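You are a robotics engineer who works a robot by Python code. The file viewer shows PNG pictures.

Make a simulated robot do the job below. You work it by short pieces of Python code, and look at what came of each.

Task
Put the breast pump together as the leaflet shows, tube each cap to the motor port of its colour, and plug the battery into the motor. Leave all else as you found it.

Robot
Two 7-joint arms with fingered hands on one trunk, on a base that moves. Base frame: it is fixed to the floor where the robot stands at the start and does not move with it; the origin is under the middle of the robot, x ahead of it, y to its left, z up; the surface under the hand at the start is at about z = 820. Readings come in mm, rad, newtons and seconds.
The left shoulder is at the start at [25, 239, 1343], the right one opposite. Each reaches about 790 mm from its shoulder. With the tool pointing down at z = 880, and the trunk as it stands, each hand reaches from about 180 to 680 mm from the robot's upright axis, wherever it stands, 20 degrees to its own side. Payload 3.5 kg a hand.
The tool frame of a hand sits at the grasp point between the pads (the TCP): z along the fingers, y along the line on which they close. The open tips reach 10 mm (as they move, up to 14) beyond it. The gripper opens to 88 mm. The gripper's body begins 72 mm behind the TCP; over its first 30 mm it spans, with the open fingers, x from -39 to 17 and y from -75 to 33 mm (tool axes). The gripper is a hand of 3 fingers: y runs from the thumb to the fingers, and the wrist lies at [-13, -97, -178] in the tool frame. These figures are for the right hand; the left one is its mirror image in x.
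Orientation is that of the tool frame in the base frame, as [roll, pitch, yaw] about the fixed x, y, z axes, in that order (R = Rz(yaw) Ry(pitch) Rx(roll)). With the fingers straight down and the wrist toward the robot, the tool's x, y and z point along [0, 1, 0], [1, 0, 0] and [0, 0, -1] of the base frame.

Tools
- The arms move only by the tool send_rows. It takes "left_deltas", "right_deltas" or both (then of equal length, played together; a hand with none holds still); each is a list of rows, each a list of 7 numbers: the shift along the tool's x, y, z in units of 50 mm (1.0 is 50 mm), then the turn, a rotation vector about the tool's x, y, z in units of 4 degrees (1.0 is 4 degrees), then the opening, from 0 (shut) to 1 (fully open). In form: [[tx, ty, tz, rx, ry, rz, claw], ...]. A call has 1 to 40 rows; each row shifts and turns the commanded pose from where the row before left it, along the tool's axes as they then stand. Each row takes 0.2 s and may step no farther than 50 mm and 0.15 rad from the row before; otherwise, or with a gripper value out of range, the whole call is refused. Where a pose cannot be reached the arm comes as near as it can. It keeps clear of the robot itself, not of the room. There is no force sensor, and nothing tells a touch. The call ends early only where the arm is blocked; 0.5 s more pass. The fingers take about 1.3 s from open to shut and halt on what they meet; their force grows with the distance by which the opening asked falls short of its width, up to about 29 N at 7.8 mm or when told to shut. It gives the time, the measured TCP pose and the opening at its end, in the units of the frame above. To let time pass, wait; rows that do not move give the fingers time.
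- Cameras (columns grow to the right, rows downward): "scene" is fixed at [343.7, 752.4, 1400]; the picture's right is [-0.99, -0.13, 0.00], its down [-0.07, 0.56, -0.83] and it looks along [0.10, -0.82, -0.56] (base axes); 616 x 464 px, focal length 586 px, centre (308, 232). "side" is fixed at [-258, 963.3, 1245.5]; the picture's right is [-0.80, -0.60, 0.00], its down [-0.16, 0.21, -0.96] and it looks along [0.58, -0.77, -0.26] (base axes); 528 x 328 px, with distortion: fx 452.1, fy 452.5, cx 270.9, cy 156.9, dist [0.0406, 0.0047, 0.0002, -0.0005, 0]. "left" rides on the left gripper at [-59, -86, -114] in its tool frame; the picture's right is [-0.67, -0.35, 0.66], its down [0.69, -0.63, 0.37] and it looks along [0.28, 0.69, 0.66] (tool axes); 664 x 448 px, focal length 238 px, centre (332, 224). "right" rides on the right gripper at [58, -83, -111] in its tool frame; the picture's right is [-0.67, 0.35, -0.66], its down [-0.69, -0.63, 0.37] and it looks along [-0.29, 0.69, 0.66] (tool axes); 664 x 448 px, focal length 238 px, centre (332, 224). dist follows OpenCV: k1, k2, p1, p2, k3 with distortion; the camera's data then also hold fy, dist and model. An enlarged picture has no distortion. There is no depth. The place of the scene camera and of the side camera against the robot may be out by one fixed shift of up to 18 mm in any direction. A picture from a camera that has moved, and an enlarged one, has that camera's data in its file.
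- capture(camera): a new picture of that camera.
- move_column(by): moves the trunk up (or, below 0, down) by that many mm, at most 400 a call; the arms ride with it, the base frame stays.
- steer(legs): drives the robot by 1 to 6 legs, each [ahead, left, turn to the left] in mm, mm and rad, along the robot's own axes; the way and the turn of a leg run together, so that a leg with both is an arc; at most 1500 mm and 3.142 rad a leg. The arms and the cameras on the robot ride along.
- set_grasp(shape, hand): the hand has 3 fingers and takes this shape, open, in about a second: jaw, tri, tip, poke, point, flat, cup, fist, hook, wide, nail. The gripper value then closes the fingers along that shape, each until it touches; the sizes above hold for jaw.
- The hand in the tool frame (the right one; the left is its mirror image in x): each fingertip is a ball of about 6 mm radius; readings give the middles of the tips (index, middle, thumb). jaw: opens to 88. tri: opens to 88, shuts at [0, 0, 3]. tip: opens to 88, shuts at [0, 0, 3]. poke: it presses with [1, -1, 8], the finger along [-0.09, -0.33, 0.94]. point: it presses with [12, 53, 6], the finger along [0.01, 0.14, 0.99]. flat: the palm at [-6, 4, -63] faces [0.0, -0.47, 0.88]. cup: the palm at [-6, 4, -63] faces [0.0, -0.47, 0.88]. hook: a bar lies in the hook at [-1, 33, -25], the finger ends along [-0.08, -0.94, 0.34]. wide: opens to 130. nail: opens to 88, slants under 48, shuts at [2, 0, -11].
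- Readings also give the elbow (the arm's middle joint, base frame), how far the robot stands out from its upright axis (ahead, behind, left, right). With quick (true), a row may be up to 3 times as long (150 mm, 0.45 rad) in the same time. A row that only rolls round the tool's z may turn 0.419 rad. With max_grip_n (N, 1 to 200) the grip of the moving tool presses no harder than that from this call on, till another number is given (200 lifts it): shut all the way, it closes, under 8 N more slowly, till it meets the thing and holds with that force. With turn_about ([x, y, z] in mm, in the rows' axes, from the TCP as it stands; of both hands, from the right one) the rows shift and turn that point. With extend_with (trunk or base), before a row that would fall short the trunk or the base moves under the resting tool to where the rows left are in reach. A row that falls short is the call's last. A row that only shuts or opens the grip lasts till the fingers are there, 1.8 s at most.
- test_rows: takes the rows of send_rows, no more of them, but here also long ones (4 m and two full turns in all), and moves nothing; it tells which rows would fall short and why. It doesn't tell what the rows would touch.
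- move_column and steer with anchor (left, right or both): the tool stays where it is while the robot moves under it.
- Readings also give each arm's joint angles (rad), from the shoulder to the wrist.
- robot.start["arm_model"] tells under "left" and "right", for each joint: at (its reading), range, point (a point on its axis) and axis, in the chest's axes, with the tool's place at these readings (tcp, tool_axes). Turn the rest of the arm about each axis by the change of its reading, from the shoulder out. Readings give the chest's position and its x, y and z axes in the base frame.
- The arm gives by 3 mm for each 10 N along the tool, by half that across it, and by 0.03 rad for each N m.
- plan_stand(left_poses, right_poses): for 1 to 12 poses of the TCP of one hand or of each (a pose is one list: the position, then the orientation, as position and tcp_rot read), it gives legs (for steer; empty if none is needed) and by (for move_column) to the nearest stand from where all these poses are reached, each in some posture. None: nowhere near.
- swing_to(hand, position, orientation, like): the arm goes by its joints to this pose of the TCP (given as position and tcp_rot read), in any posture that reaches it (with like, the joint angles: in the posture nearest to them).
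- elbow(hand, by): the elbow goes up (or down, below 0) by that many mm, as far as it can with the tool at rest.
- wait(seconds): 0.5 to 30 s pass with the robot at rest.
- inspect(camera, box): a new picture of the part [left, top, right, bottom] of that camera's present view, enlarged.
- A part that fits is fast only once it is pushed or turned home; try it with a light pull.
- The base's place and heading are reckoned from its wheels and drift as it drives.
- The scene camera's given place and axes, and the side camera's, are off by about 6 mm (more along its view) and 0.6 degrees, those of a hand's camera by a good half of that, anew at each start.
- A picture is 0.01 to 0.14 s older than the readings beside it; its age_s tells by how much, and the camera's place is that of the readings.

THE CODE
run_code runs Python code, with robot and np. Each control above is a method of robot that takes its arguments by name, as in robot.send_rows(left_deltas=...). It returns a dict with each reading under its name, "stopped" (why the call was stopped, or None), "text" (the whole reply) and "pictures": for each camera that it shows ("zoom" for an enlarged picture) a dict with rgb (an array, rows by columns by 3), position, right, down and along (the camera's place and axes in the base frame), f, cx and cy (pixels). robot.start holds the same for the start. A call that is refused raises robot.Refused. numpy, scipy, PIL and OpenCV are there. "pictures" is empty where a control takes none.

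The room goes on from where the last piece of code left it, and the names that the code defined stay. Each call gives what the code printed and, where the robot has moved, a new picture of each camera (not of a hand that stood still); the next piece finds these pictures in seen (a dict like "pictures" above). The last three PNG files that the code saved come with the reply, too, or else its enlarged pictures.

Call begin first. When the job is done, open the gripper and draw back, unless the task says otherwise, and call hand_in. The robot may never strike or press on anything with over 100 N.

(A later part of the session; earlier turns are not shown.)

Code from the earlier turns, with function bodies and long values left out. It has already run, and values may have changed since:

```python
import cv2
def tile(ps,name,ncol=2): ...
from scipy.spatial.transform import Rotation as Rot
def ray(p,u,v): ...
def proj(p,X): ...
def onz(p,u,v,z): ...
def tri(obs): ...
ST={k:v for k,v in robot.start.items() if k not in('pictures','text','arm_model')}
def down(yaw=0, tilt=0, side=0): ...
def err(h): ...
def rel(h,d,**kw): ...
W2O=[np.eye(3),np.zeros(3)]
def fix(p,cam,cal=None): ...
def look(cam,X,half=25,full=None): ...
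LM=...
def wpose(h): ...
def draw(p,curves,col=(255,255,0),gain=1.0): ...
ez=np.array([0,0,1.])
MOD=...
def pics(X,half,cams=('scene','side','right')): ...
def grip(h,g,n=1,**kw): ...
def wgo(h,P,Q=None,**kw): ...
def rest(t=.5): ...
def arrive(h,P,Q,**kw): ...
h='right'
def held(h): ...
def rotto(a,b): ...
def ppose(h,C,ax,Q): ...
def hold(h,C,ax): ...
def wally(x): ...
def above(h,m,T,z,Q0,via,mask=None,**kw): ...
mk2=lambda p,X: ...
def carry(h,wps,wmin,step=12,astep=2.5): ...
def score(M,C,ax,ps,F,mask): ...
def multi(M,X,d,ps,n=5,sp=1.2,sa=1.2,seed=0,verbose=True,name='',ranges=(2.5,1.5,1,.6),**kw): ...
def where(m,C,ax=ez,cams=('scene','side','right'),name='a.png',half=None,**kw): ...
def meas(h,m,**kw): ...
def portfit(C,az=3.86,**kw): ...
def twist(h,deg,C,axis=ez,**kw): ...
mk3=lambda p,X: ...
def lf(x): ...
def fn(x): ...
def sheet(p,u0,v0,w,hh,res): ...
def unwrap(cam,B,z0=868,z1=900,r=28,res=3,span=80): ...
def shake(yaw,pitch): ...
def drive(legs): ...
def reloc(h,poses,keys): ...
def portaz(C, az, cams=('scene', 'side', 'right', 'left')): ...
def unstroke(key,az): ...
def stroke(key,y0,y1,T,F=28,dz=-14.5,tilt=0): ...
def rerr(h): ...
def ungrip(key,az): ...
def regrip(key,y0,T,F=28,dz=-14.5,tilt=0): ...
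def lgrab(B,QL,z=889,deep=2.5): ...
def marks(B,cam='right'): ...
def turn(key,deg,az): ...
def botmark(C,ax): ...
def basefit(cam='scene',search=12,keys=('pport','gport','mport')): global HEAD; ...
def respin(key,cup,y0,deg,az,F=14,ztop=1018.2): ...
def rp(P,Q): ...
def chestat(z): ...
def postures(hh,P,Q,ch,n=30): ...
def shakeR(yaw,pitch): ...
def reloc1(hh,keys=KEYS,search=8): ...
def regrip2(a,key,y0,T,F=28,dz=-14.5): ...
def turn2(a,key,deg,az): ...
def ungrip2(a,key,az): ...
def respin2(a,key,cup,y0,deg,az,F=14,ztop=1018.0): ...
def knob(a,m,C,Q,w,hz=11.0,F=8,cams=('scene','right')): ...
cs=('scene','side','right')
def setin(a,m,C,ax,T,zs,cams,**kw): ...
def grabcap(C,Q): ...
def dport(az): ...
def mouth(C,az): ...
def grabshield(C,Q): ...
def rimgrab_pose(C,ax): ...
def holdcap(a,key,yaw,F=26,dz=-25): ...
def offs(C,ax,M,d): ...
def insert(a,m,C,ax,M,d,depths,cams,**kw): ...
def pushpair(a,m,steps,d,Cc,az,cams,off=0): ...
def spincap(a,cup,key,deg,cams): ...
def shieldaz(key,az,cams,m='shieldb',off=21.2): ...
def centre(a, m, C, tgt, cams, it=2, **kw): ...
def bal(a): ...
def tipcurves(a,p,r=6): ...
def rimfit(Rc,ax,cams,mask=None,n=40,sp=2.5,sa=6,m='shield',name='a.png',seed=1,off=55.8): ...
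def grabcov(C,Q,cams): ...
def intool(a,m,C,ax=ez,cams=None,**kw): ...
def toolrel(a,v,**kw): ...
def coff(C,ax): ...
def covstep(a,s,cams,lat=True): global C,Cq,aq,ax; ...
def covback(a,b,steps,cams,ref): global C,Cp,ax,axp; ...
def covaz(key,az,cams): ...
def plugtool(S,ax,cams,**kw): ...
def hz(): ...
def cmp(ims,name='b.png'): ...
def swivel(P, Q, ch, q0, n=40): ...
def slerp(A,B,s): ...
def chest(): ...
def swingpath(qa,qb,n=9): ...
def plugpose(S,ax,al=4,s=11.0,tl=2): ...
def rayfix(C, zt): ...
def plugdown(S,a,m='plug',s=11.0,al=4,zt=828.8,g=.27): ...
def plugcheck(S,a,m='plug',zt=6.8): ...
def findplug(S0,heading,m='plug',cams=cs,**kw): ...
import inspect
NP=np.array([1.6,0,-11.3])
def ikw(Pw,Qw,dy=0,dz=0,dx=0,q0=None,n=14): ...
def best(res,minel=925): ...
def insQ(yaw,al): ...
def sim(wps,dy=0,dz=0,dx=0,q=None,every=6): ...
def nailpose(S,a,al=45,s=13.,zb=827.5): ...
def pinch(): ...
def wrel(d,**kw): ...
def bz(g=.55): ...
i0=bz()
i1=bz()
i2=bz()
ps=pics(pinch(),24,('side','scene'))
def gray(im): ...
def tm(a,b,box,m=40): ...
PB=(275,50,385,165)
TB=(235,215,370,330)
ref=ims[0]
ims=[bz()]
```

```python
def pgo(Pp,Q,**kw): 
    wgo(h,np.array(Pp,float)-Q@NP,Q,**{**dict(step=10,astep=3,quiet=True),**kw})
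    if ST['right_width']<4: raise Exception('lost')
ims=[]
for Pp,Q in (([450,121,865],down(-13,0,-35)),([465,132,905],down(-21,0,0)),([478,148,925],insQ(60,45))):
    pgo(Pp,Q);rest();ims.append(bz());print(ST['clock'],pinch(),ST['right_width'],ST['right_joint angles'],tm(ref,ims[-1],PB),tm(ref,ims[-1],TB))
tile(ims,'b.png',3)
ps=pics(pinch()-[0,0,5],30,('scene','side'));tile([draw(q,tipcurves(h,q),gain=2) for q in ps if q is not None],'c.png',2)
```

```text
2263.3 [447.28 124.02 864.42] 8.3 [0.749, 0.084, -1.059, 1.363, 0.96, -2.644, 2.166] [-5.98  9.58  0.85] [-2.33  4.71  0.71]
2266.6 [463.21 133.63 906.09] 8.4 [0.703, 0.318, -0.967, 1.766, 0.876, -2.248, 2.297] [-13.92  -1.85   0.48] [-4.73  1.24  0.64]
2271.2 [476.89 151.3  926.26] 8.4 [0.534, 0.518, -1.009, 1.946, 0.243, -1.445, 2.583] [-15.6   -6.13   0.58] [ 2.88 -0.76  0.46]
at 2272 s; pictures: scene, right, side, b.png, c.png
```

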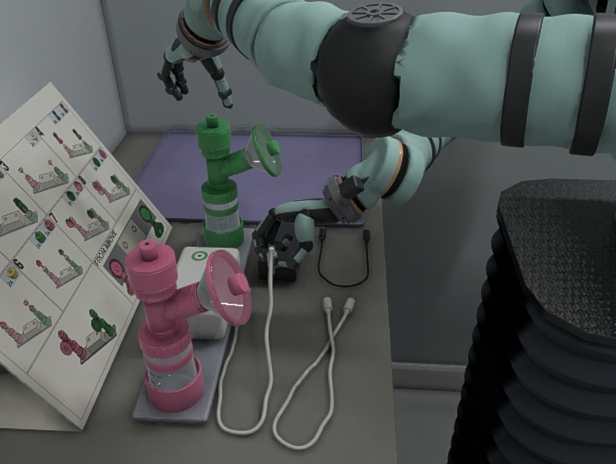

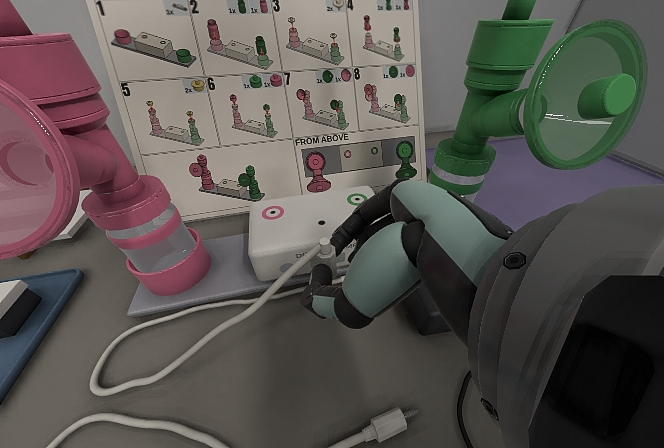

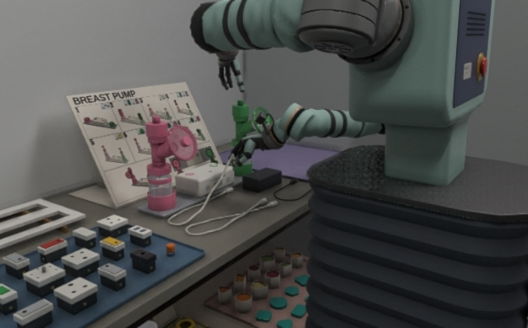

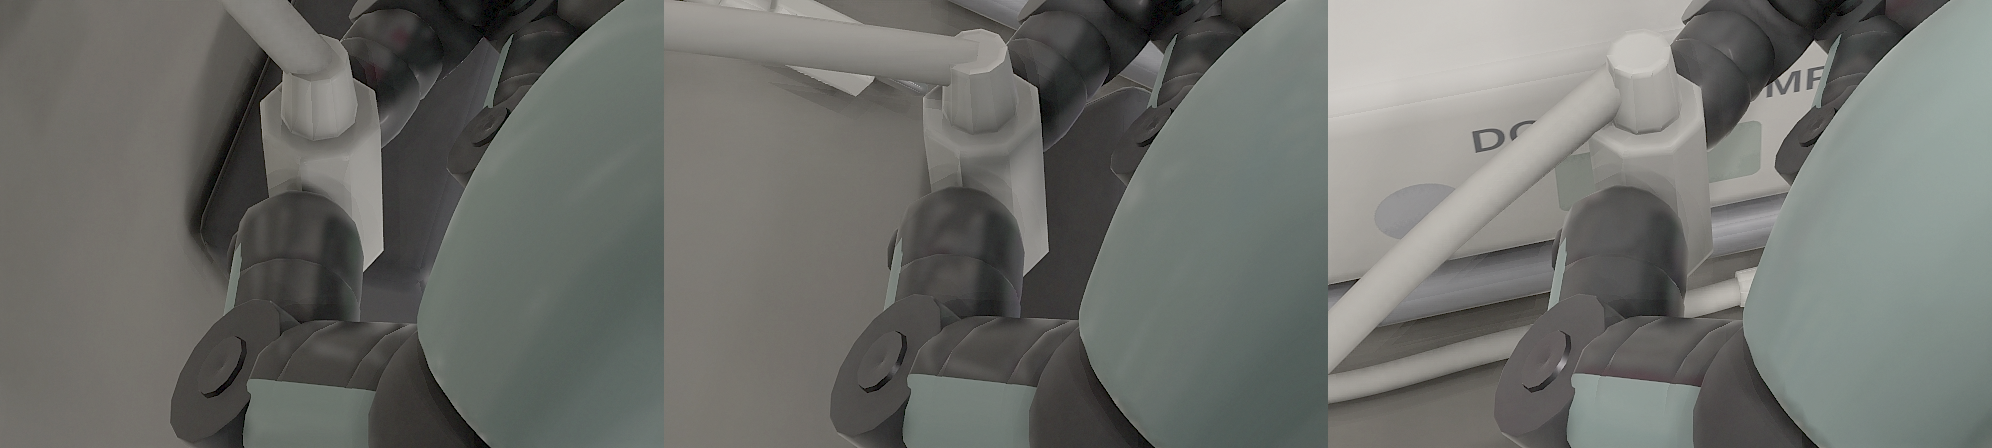

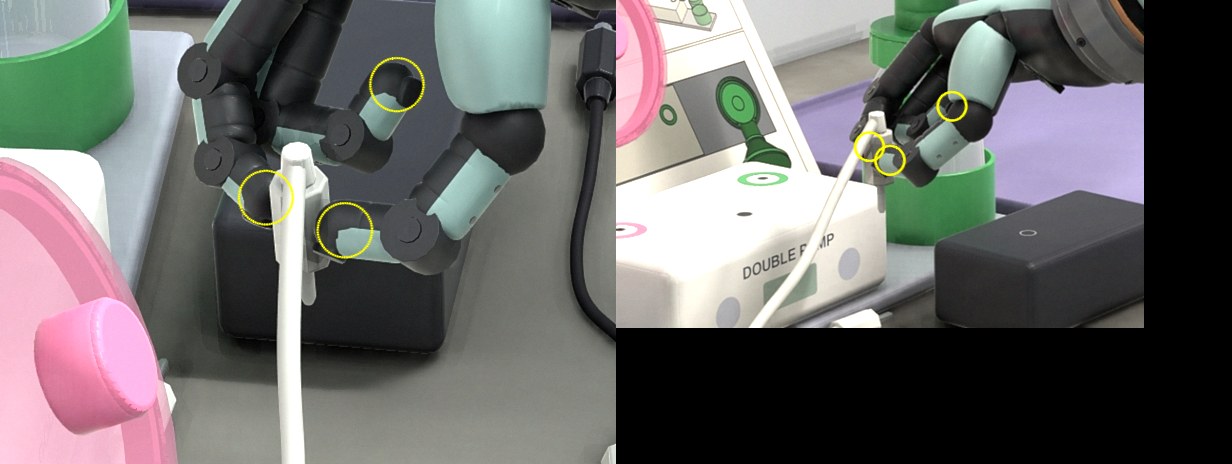

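```python
print(MOD['plug'])
p,R=wpose(h);ax0=R@np.array([-.707,0,.707]);S0=pinch()+13*ax0+R@np.array([.707,0,.707])*2.6
C1,a1=where('plug',S0,ax0,cams=cs,half=22,n=30,sp=1.5,sa=3,ranges=(2.5,2,1.3,1,.6))
print(S0,ax0,R.T@(C1-p),R.T@a1)
```

```text
{'prof': [(-29.5, 3.3), (-22.1, 4.0), (-22, 6.2), (0, 6.2), (0.1, 1.7), (12.3, 1.7), (13.6, 0.6)], 'circ': [(0.15, 6.15), (-22, 5.9), (-29.4, 3.3)], 'sil': [(-21, 6.3, -1, 6.3), (1, 1.65, 12, 1.65), (-28.5, 3.4, -23, 3.95)]}
plug score 79/245 C [477.03 152.93 914.29] ax [ -5.88   4.55 -82.56]
[478.22 153.56 913.26] [ 0.  0. -1.] [-4.48 -3.11 -0.8 ] [-0.69 -0.13  0.71]
at 2273 s; pictures: a.png
```

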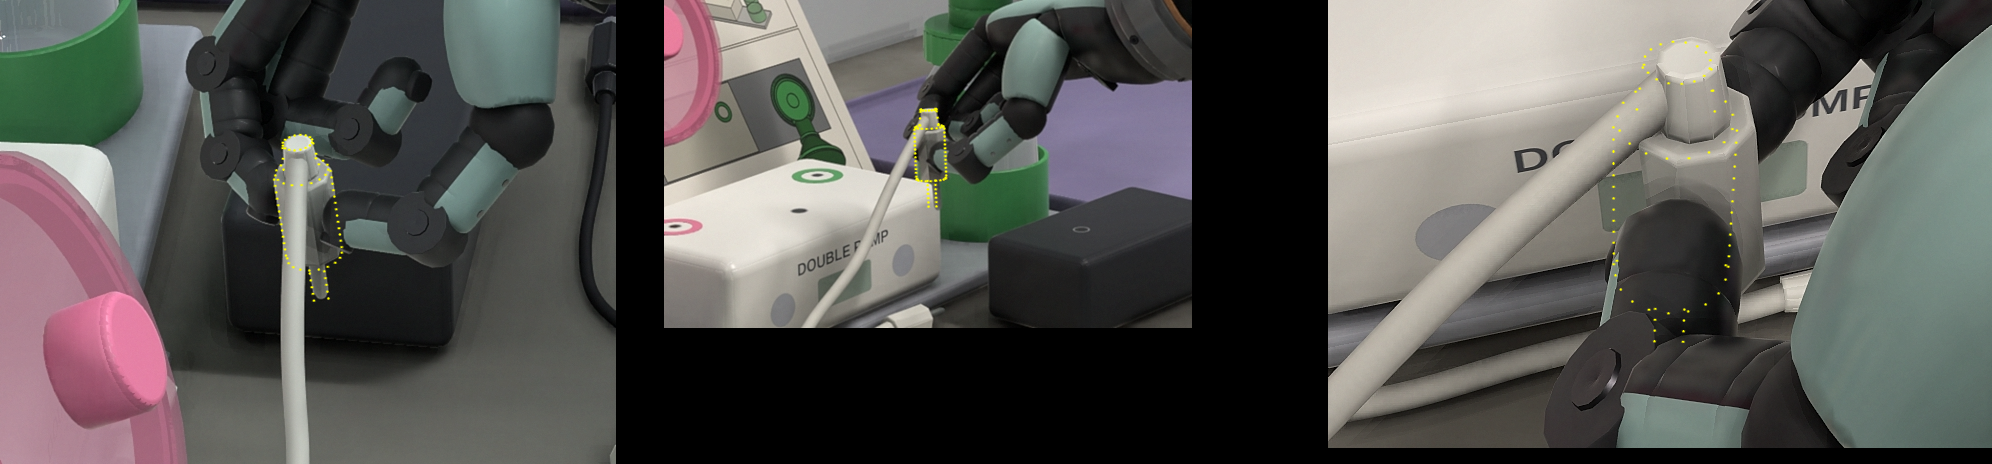

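```python
def crop(p,X,half=22,sc=None,out=800,gamma=.7,curves=(),grid=False):
    u,v=proj(p,X);k=p['f']/((np.array(X)-p['position'])@p['along']);r=half*k;s=out/(2*r)
    M=np.array([[s,0,-(u-r-.5)*s-.5],[0,s,-(v-r-.5)*s-.5]]);im=cv2.warpAffine(np.asarray(p['rgb']),M,(out,out),flags=cv2.INTER_CUBIC)
    im=np.clip((im/255.)**gamma*255,0,255).astype(np.uint8)
    q=dict(p);q['rgb']=im;q['f']=p['f']*s;q['cx']=(p['cx']-(u-r))*s;q['cy']=(p['cy']-(v-r))*s
    if 'fy' in q: q['fy']=q['fy']*s
    return q
def dots(q,Xs,col=(255,255,0),r=2):
    im=q['rgb'].copy()
    for X in Xs:
        for u,v in np.atleast_2d(proj(q,X)): cv2.circle(im,(int(round(u-.5)),int(round(v-.5))),r,col,-1)
    return im
Z=[crop(p,C1-8*a1,26) for p in pics(C1-8*a1,22,('scene','side'))]
tile([dots(q,[C1+13.6*a1,C1,C1-29.5*a1]) for q in Z],'a.png',2);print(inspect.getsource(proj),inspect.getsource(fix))
```

```text
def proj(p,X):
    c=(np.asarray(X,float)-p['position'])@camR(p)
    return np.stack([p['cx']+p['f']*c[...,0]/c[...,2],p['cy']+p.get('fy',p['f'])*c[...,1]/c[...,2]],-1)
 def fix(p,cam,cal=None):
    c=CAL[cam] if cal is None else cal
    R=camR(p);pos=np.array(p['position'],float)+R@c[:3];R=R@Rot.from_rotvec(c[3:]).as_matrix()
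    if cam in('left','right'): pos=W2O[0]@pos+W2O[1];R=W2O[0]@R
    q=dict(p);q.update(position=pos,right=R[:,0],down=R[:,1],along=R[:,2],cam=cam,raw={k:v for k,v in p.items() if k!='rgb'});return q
at 2273 s; pictures: a.png
```

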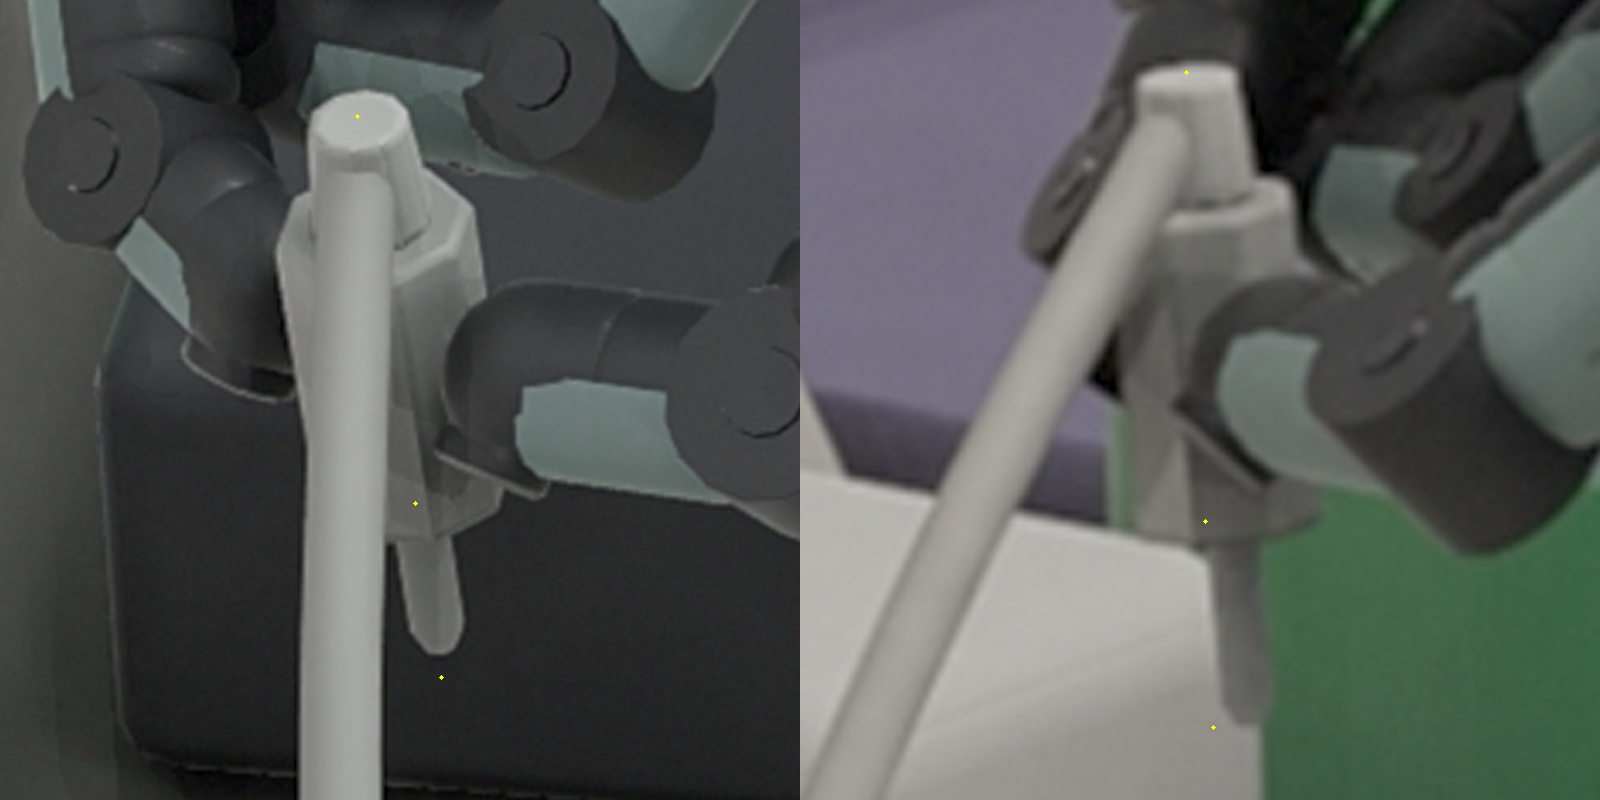

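```python
def manual(Z,tipuv,topuv):
    T,e1=tri([(q,*uv) for q,uv in zip(Z,tipuv)]);U,e2=tri([(q,*uv) for q,uv in zip(Z,topuv)])
    ax=(T-U)/np.linalg.norm(T-U);p,R=wpose(h);print('tip',T,e1,'top',U,e2,'len',np.linalg.norm(T-U),'tilt',np.degrees(np.arcsin(ax[:2])),'| tool tip',R.T@(T-p),'ax',R.T@ax);return T,ax
T,ax=manual(Z,[(438,630),(447,700)],[(357,120),(387,76)])
hold(h,T,ax)
Qn=rotto(ax,-ez)@wpose(h)[1];print(Rot.from_matrix(wpose(h)[1].T@Qn).as_rotvec()*57.3)
```

```text
tip [476.59 149.73 901.39] [0.09 0.09] top [480.08 150.53 943.26] [0.03 0.03] len 42.02085219765025 tilt [-4.76 -1.08] | tool tip [-15.72  -1.9    6.19] ax [-0.75 -0.06  0.66]
[-2.53  3.32 -2.53]
at 2273 s; pictures: none, as the robot has not moved
```

```python
refC=bz()
def tgo(T,Q,**kw):
    P,Q2=ppose(h,T,-ez,Q);wgo(h,P,Q2,**{**dict(step=8,astep=2,quiet=True),**kw})
    if ST['right_width']<4: raise Exception('lost')
    return P,Q2
pp=LM['pport']
tgo([520,168,908],insQ(60,45));tgo(pp+[0,0,24],insQ(60,45))
P,Q=ppose(h,pp+[0,0,10],-ez,insQ(60,45));arrive(h,P,Q,step=4)
im=bz();print(tm(refC,im,(290,25,385,135)),tm(refC,im,TB),held(h))
T,ax=held(h)
Z=[crop(p,T+[0,0,14],30) for p in pics(T+[0,0,14],28,cs)]
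tile([dots(q,[T,T-42*ax,pp]) for q in Z],'a.png',3);tile([refC,im],'b.png',2)
```

```text
right arrived [594.34 199.38 908.  ] off [-0.47  0.93  0.79] [-0.02  0.05  0.11] elb [283.2, -114.5, 1048.8]
[-1.6   1.96  0.96] [-1.3   3.47  0.85] (array([590.65, 194.79, 892.05]), array([-0., -0., -1.]))
at 2279 s; pictures: scene, right, side, b.png
```

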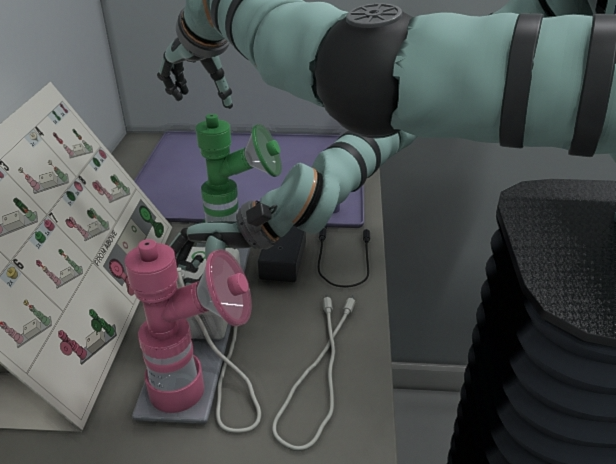

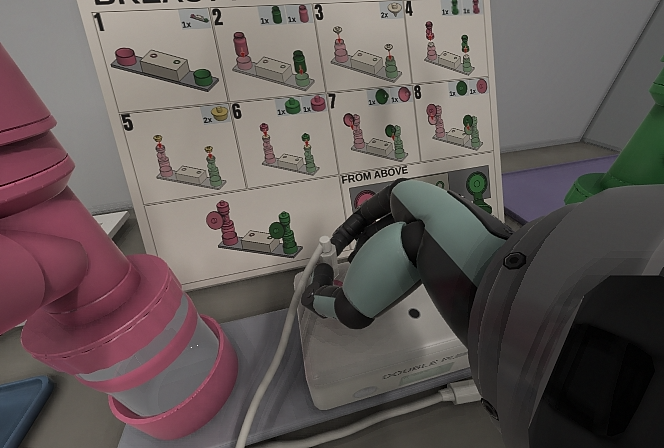

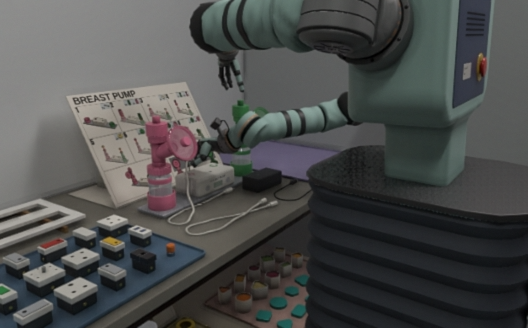

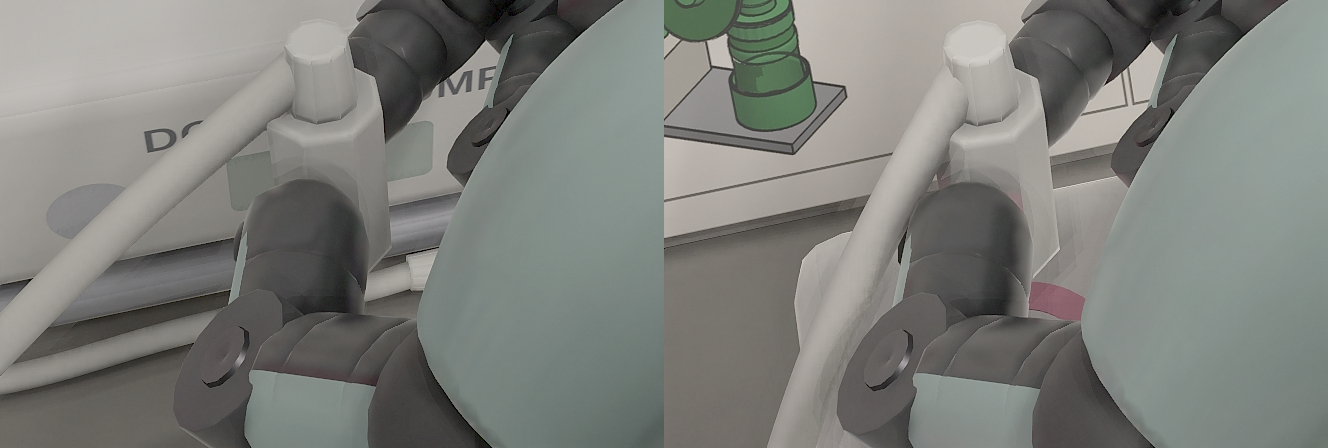

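```python
Z=[crop(p,T+[0,0,14],30,out=660) for p in pics(T+[0,0,14],28,cs)]
tile([dots(q,[T,T-42*ax,pp]) for q in Z],'a.png',3)
```

```text
at 2279 s; pictures: a.png
```

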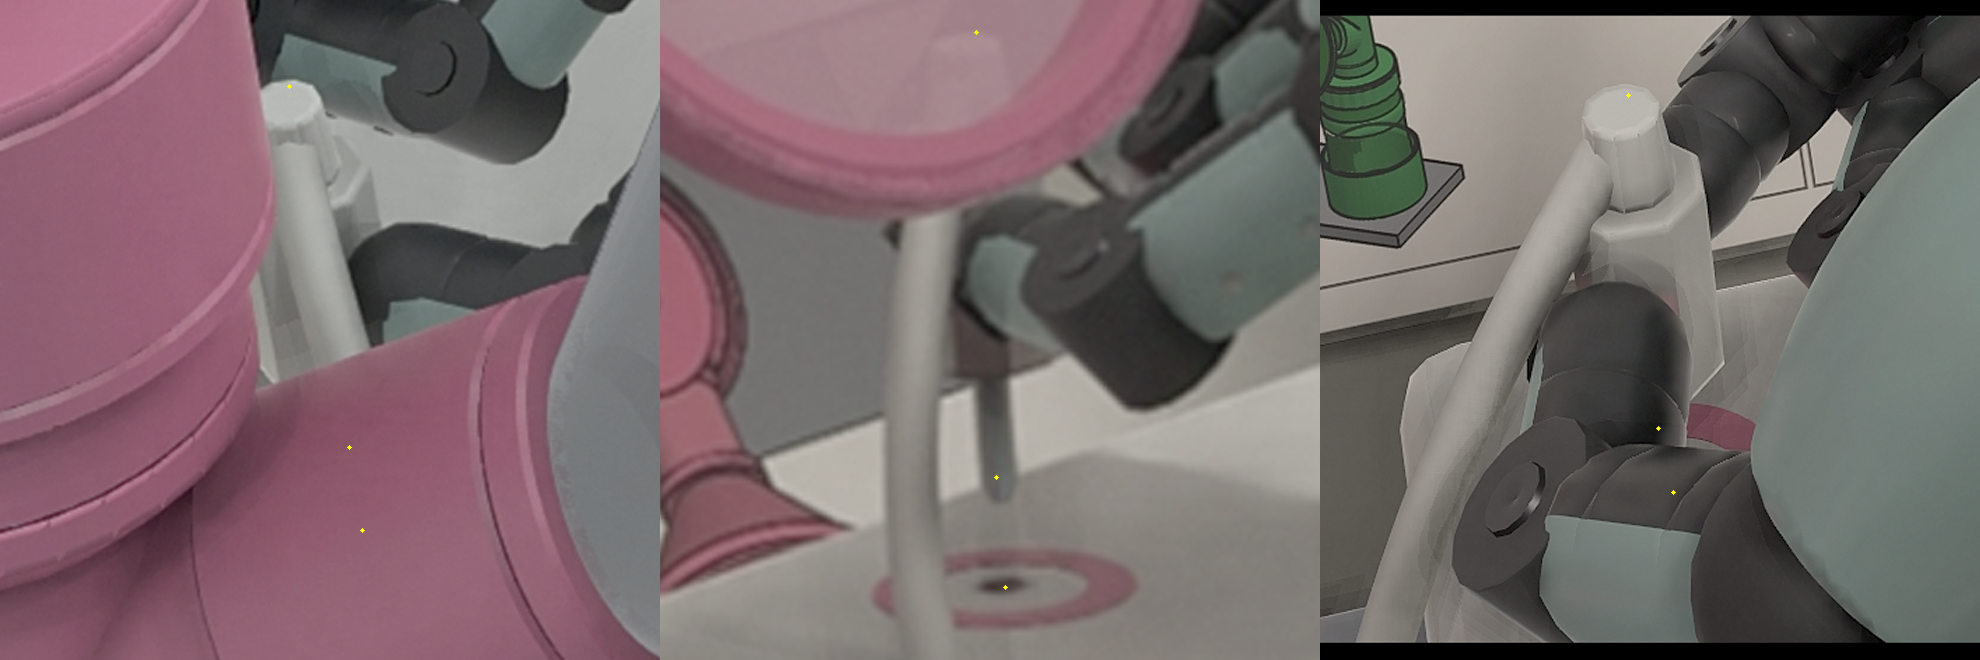

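```python
U,e=tri([(Z[0],293,105),(Z[1],307,43)]);print(U,e,T-42*ax)
U3,e=tri([(Z[0],293,105),(Z[1],307,43),(Z[2],301,112)]);print(U3,e)
o,d=ray(Z[1],338,485);dh=np.r_[d[:2],0];dh/=np.linalg.norm(dh)
# tip: on the side ray, same depth along the line of sight as the top (tilt about that axis unchanged)
T2=o+d*((U-o)@dh)/(d@dh);print(T2,np.linalg.norm(T2-U),np.degrees(np.arcsin((T2-U)[:2]/42)))
H=onz(Z[1],342,584,881.3);print(H,pp,dh)
```

```text
[589.73 196.85 933.65] [0. 0.] [590.68 194.81 934.05]
[590.29 195.86 933.05] [0.23 0.47 0.34]
[589.05 196.11 891.94] 41.726355864543095 [-0.92 -1.01]
[591.94 193.52 881.3 ] [591.12 193.88 881.25] [ 0.74 -0.67  0.  ]
at 2279 s; pictures: none, as the robot has not moved
```

```python
wrel([1.9,-1.6,-7],step=2.5);print(held(h),ST['right_width'])
def pinview(X,cams=('side',),half=12,out=660,marks=(),name='a.png',extra=()):
    Z=[crop(p,X,half,out=out) for p in pics(X,half,cams) if p is not None]
    tile([dots(q,marks) for q in Z]+list(extra),name,3);return Z
Z=pinview(pp+[0,0,5],marks=[pp],extra=[bz()])
Z2=pinview(pp+[0,0,42],cams=('scene','side'),half=16,marks=[pp+[0,0,45.5]],name='b.png')
```

```text
(array([593.75, 194.09, 883.85]), array([-0., -0., -1.])) 8.6
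at 2281 s; pictures: scene, right, side, a.png, b.png
```

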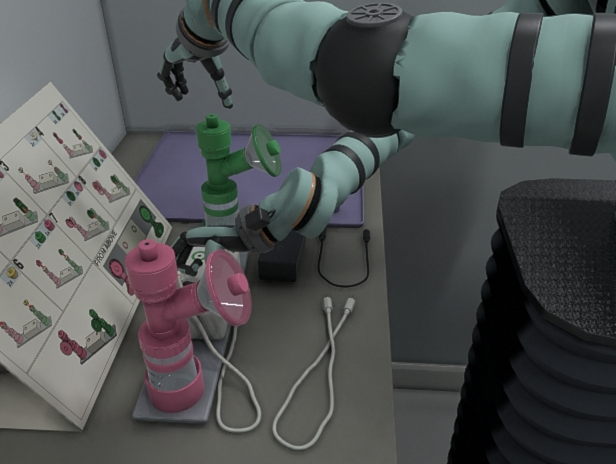

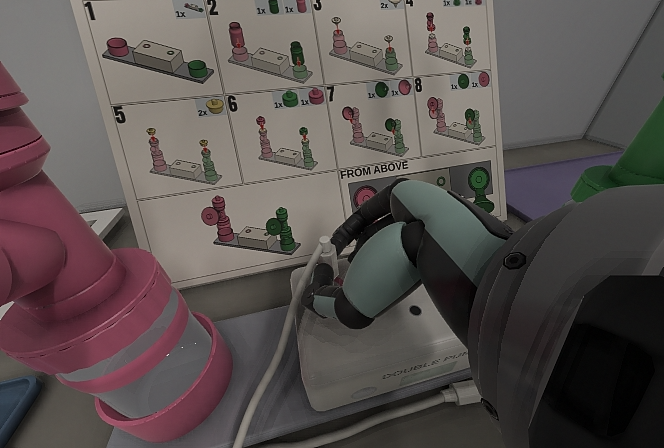

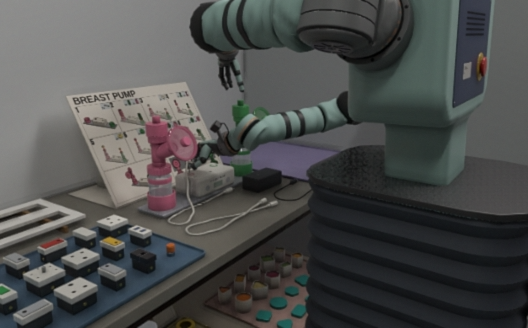

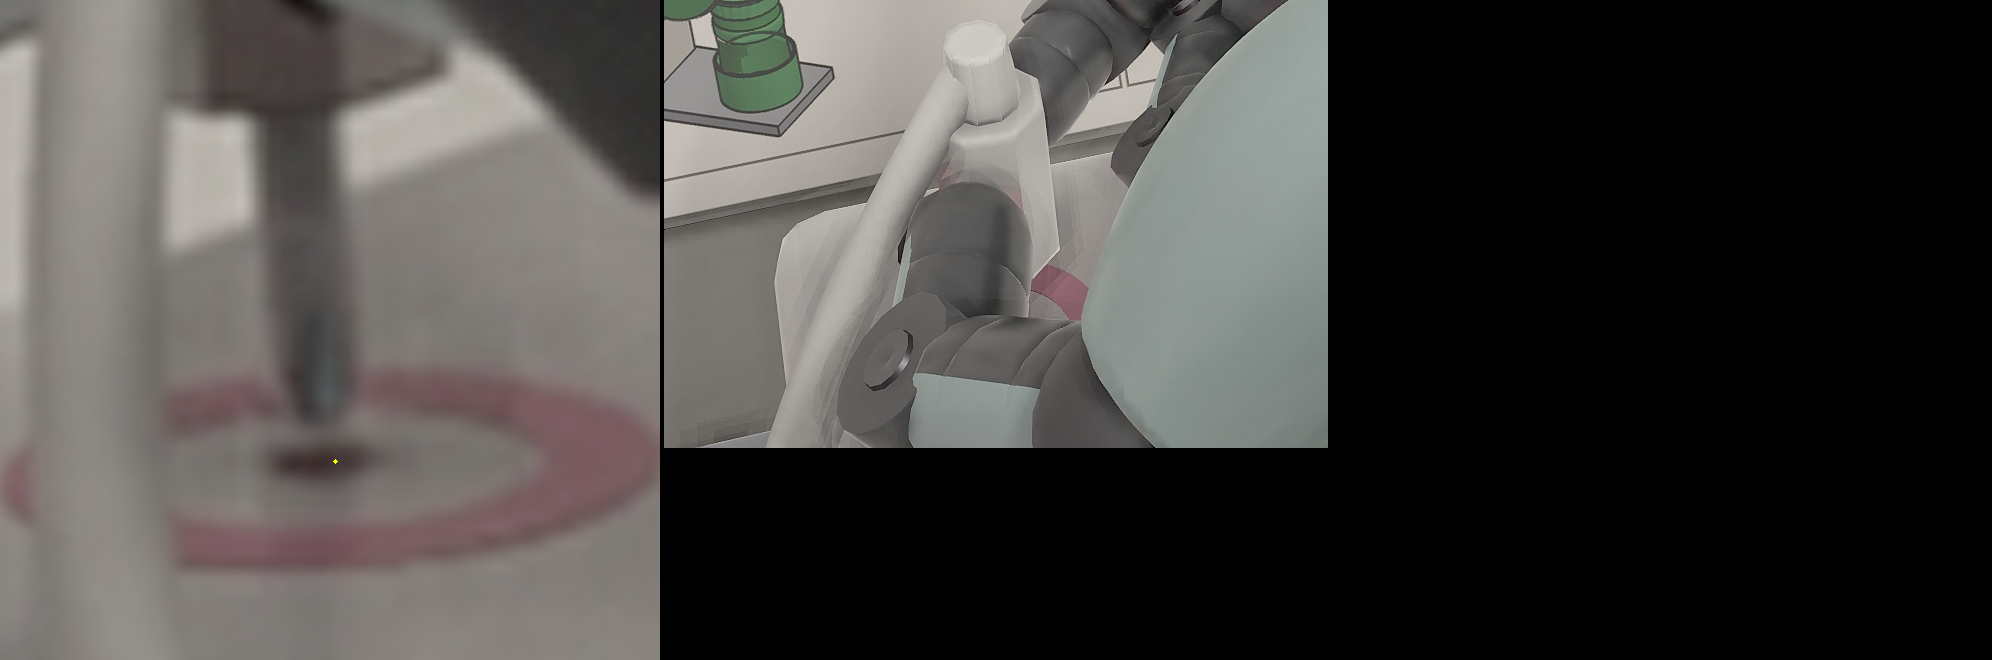

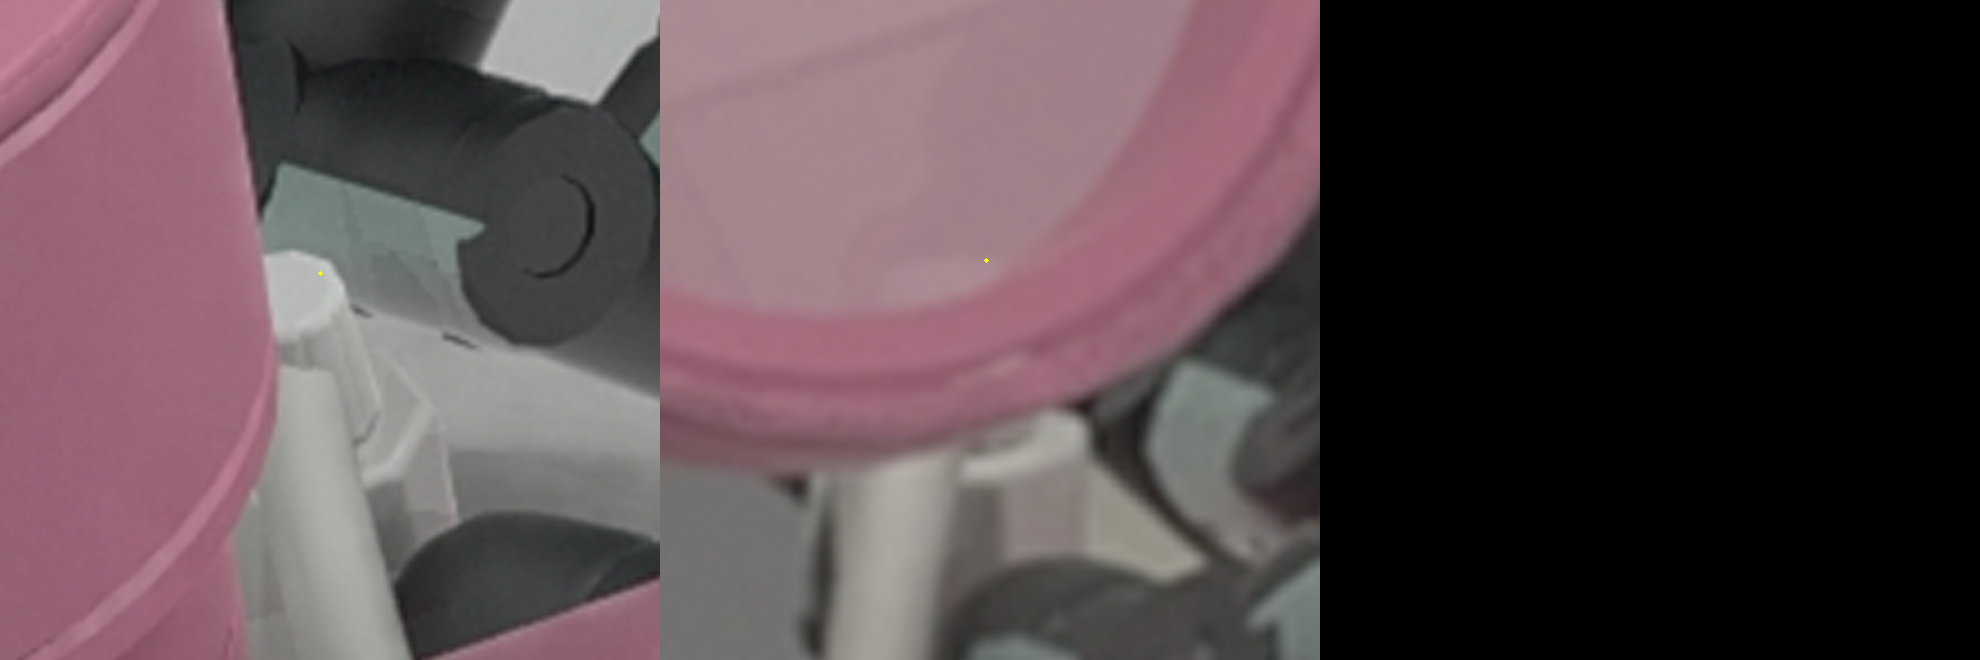

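```python
ims=[];e0=err(h)[0]
for i in range(3):
    wrel([0,0,-2],step=2);print(held(h)[0],err(h)[0]-e0,ST['right_width'],ST['right_fingertips'])
    ims.append(crop(look('side',pp+[0,0,5],12),pp+[0,0,5],12,out=448)['rgb']);ims.append(bz())
tile(ims[::2]+ims[1::2],'a.png',3)
```

```text
[593.14 193.19 882.35] [-0.6 -0.9  0.5] 8.9 [[3.3, 9.1, -10.5], [-7.3, -3.2, -45.4], [2.8, -12.8, -12.5]]
[593.14 192.49 881.85] [-0.6 -1.6  2. ] 7.7 [[3.7, 7.9, -9.2], [-6.8, -2.6, -47.5], [2.8, -12.8, -12.5]]
[593.86 192.23 881.23] [ 0.1 -1.9  3.4] 7.9 [[2.8, 8.0, -10.3], [-7.5, -1.8, -49.1], [2.5, -12.7, -11.9]]
at 2284 s; pictures: scene, side, a.png
```

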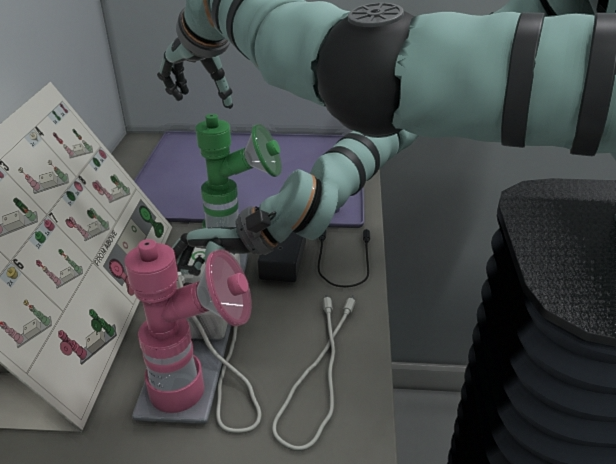

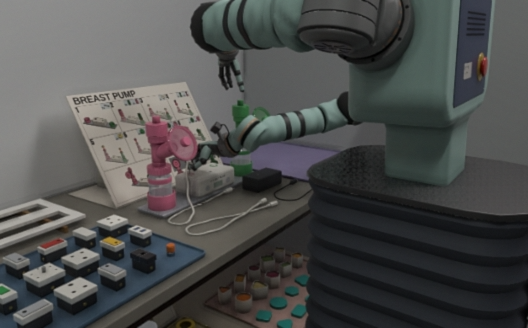

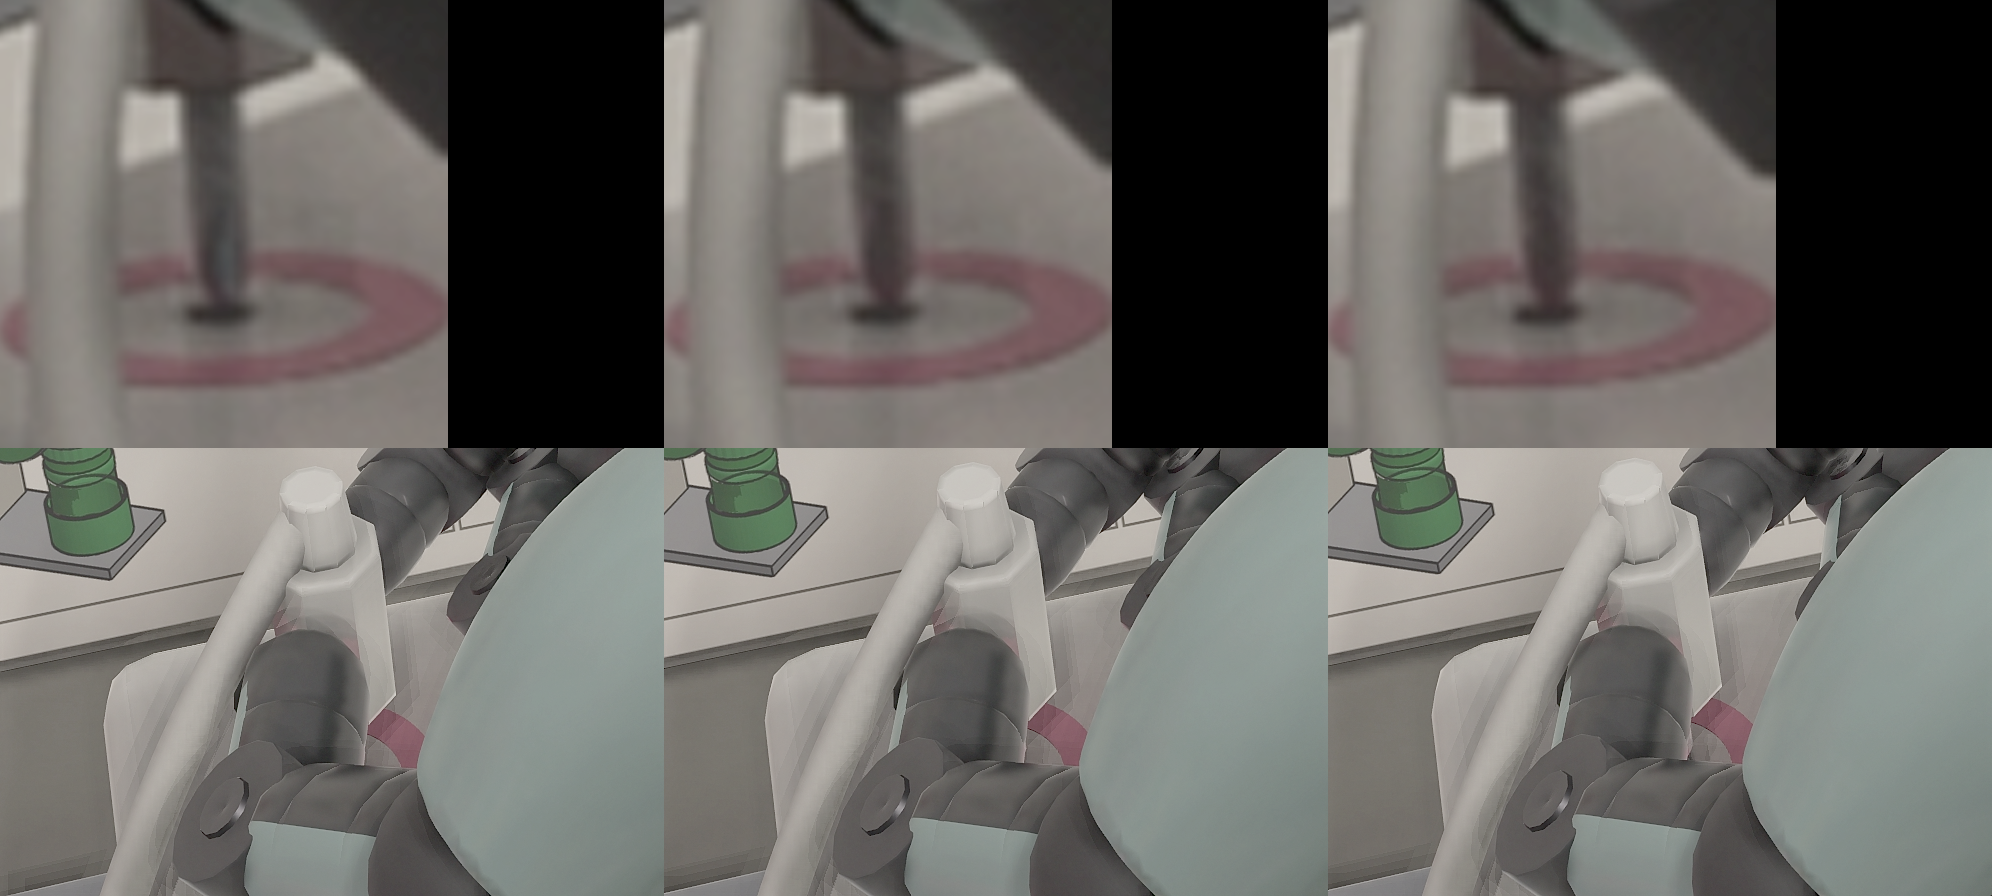

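```python
def sv(X,half=12,out=448,cam='side'): return crop(look(cam,X,half),X,half,out=out)['rgb']
ims=[]
wrel([0,0,5.5],step=2);print(held(h)[0],err(h)[0]-e0);ims.append(sv(pp+[0,0,5]))
wrel(-2.2*dh,step=2);print(held(h)[0],err(h)[0]-e0);ims.append(sv(pp+[0,0,5]))
for i in range(2):
    wrel([0,0,-2],step=2);print(held(h)[0],err(h)[0]-e0,ST['right_width'],ST['right_fingertips']);ims.append(sv(pp+[0,0,5]))
tile(ims,'a.png',4);tile([refC,bz()],'b.png',2)
```

```text
[594.46 193.93 883.63] [ 0.7 -0.2  0.3]
[590.86 194.43 885.93] [-1.27 -1.18  2.6 ]
[591.66 195.73 882.23] [-0.47  0.12  0.9 ] 7.5 [[3.3, 8.7, -10.2], [-6.2, -3.1, -45.3], [2.1, -12.7, -12.2]]
[591.96 194.73 879.73] [-0.17 -0.88  0.4 ] 7.5 [[3.3, 8.7, -10.2], [-6.2, -3.1, -45.3], [2.1, -12.7, -12.2]]
at 2289 s; pictures: scene, side, a.png, b.png
```

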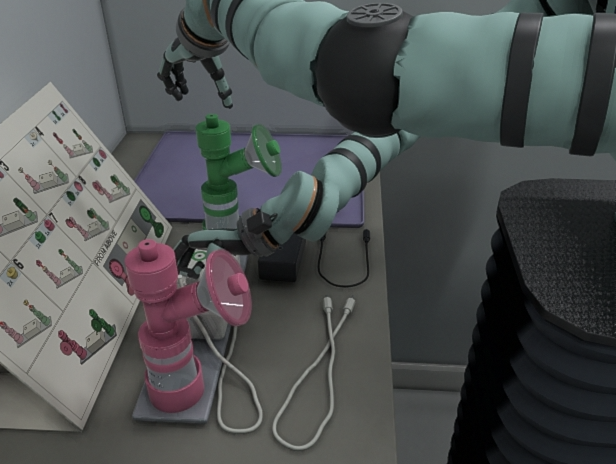

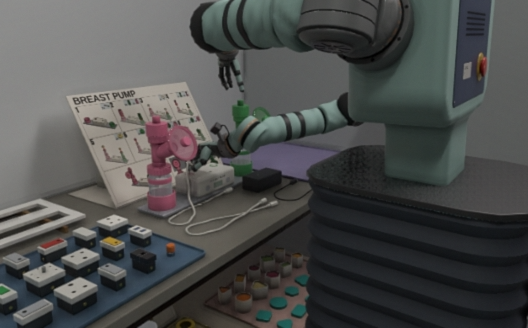

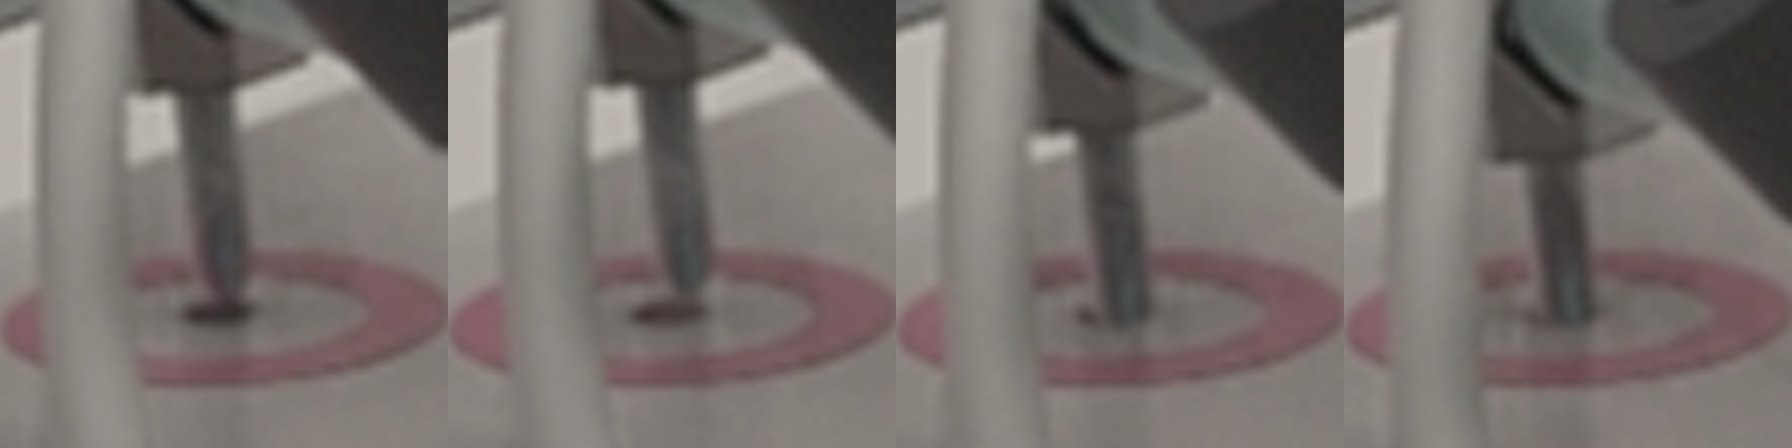

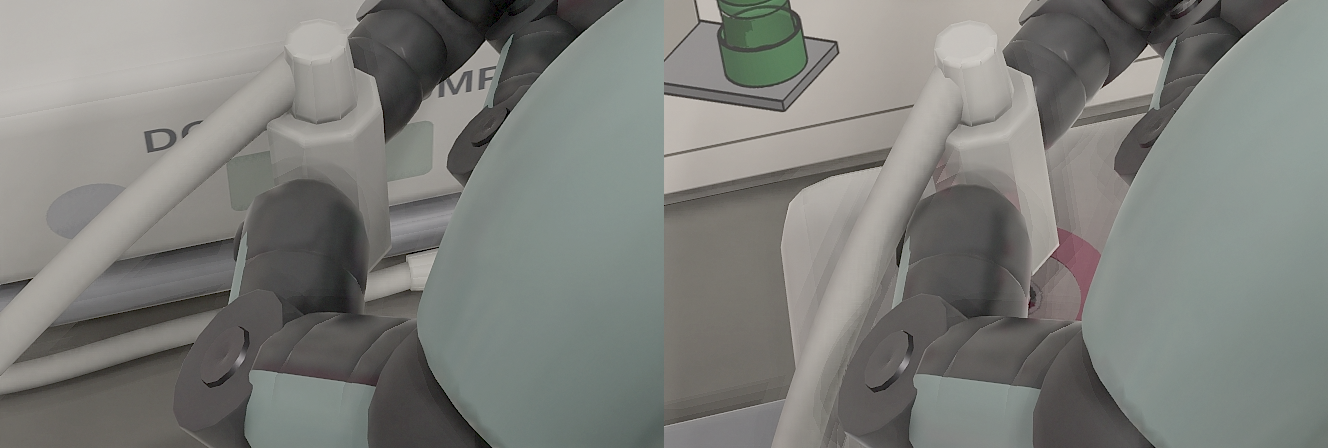

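```python
ims=[];rt=np.array([-.67,-.74,0])
grip(h,0,1,max_grip_n=10)
for i in range(4):
    wrel(np.array([0,0,-2.2])+(rt*.4 if i<2 else 0),step=2.5);print(held(h)[0],err(h)[0]-e0,ST['right_width'],ST['right_fingertips']);ims.append(sv(pp+[0,0,5]))
tile(ims,'a.png',4);tile([refC,bz()],'b.png',2)
```

```text
right width 7.4 [[3.3, 8.7, -10.2], [-7.0, -2.7, -46.0], [2.1, -12.7, -12.2]]
[590.56 194.24 879.13] [-1.31 -1.09  2.  ] 7.1 [[4.1, 8.2, -9.6], [-6.2, -2.3, -49.0], [2.6, -13.0, -10.9]]
[590.04 192.51 875.24] [-1.54 -2.49  0.3 ] 6.8 [[4.0, 7.5, -10.0], [-6.2, -2.3, -49.0], [3.2, -13.0, -10.6]]
[590.45 193.74 874.03] [-1.14 -1.29  1.3 ] 7.1 [[3.0, 8.4, -10.5], [-7.2, -2.2, -49.1], [2.5, -12.9, -12.4]]
[590.25 193.34 872.33] [-1.34 -1.69  1.8 ] 7.6 [[3.0, 8.4, -10.5], [-7.2, -2.2, -49.1], [2.8, -11.8, -11.8]]
at 2295 s; pictures: scene, right, side, a.png, b.png
```

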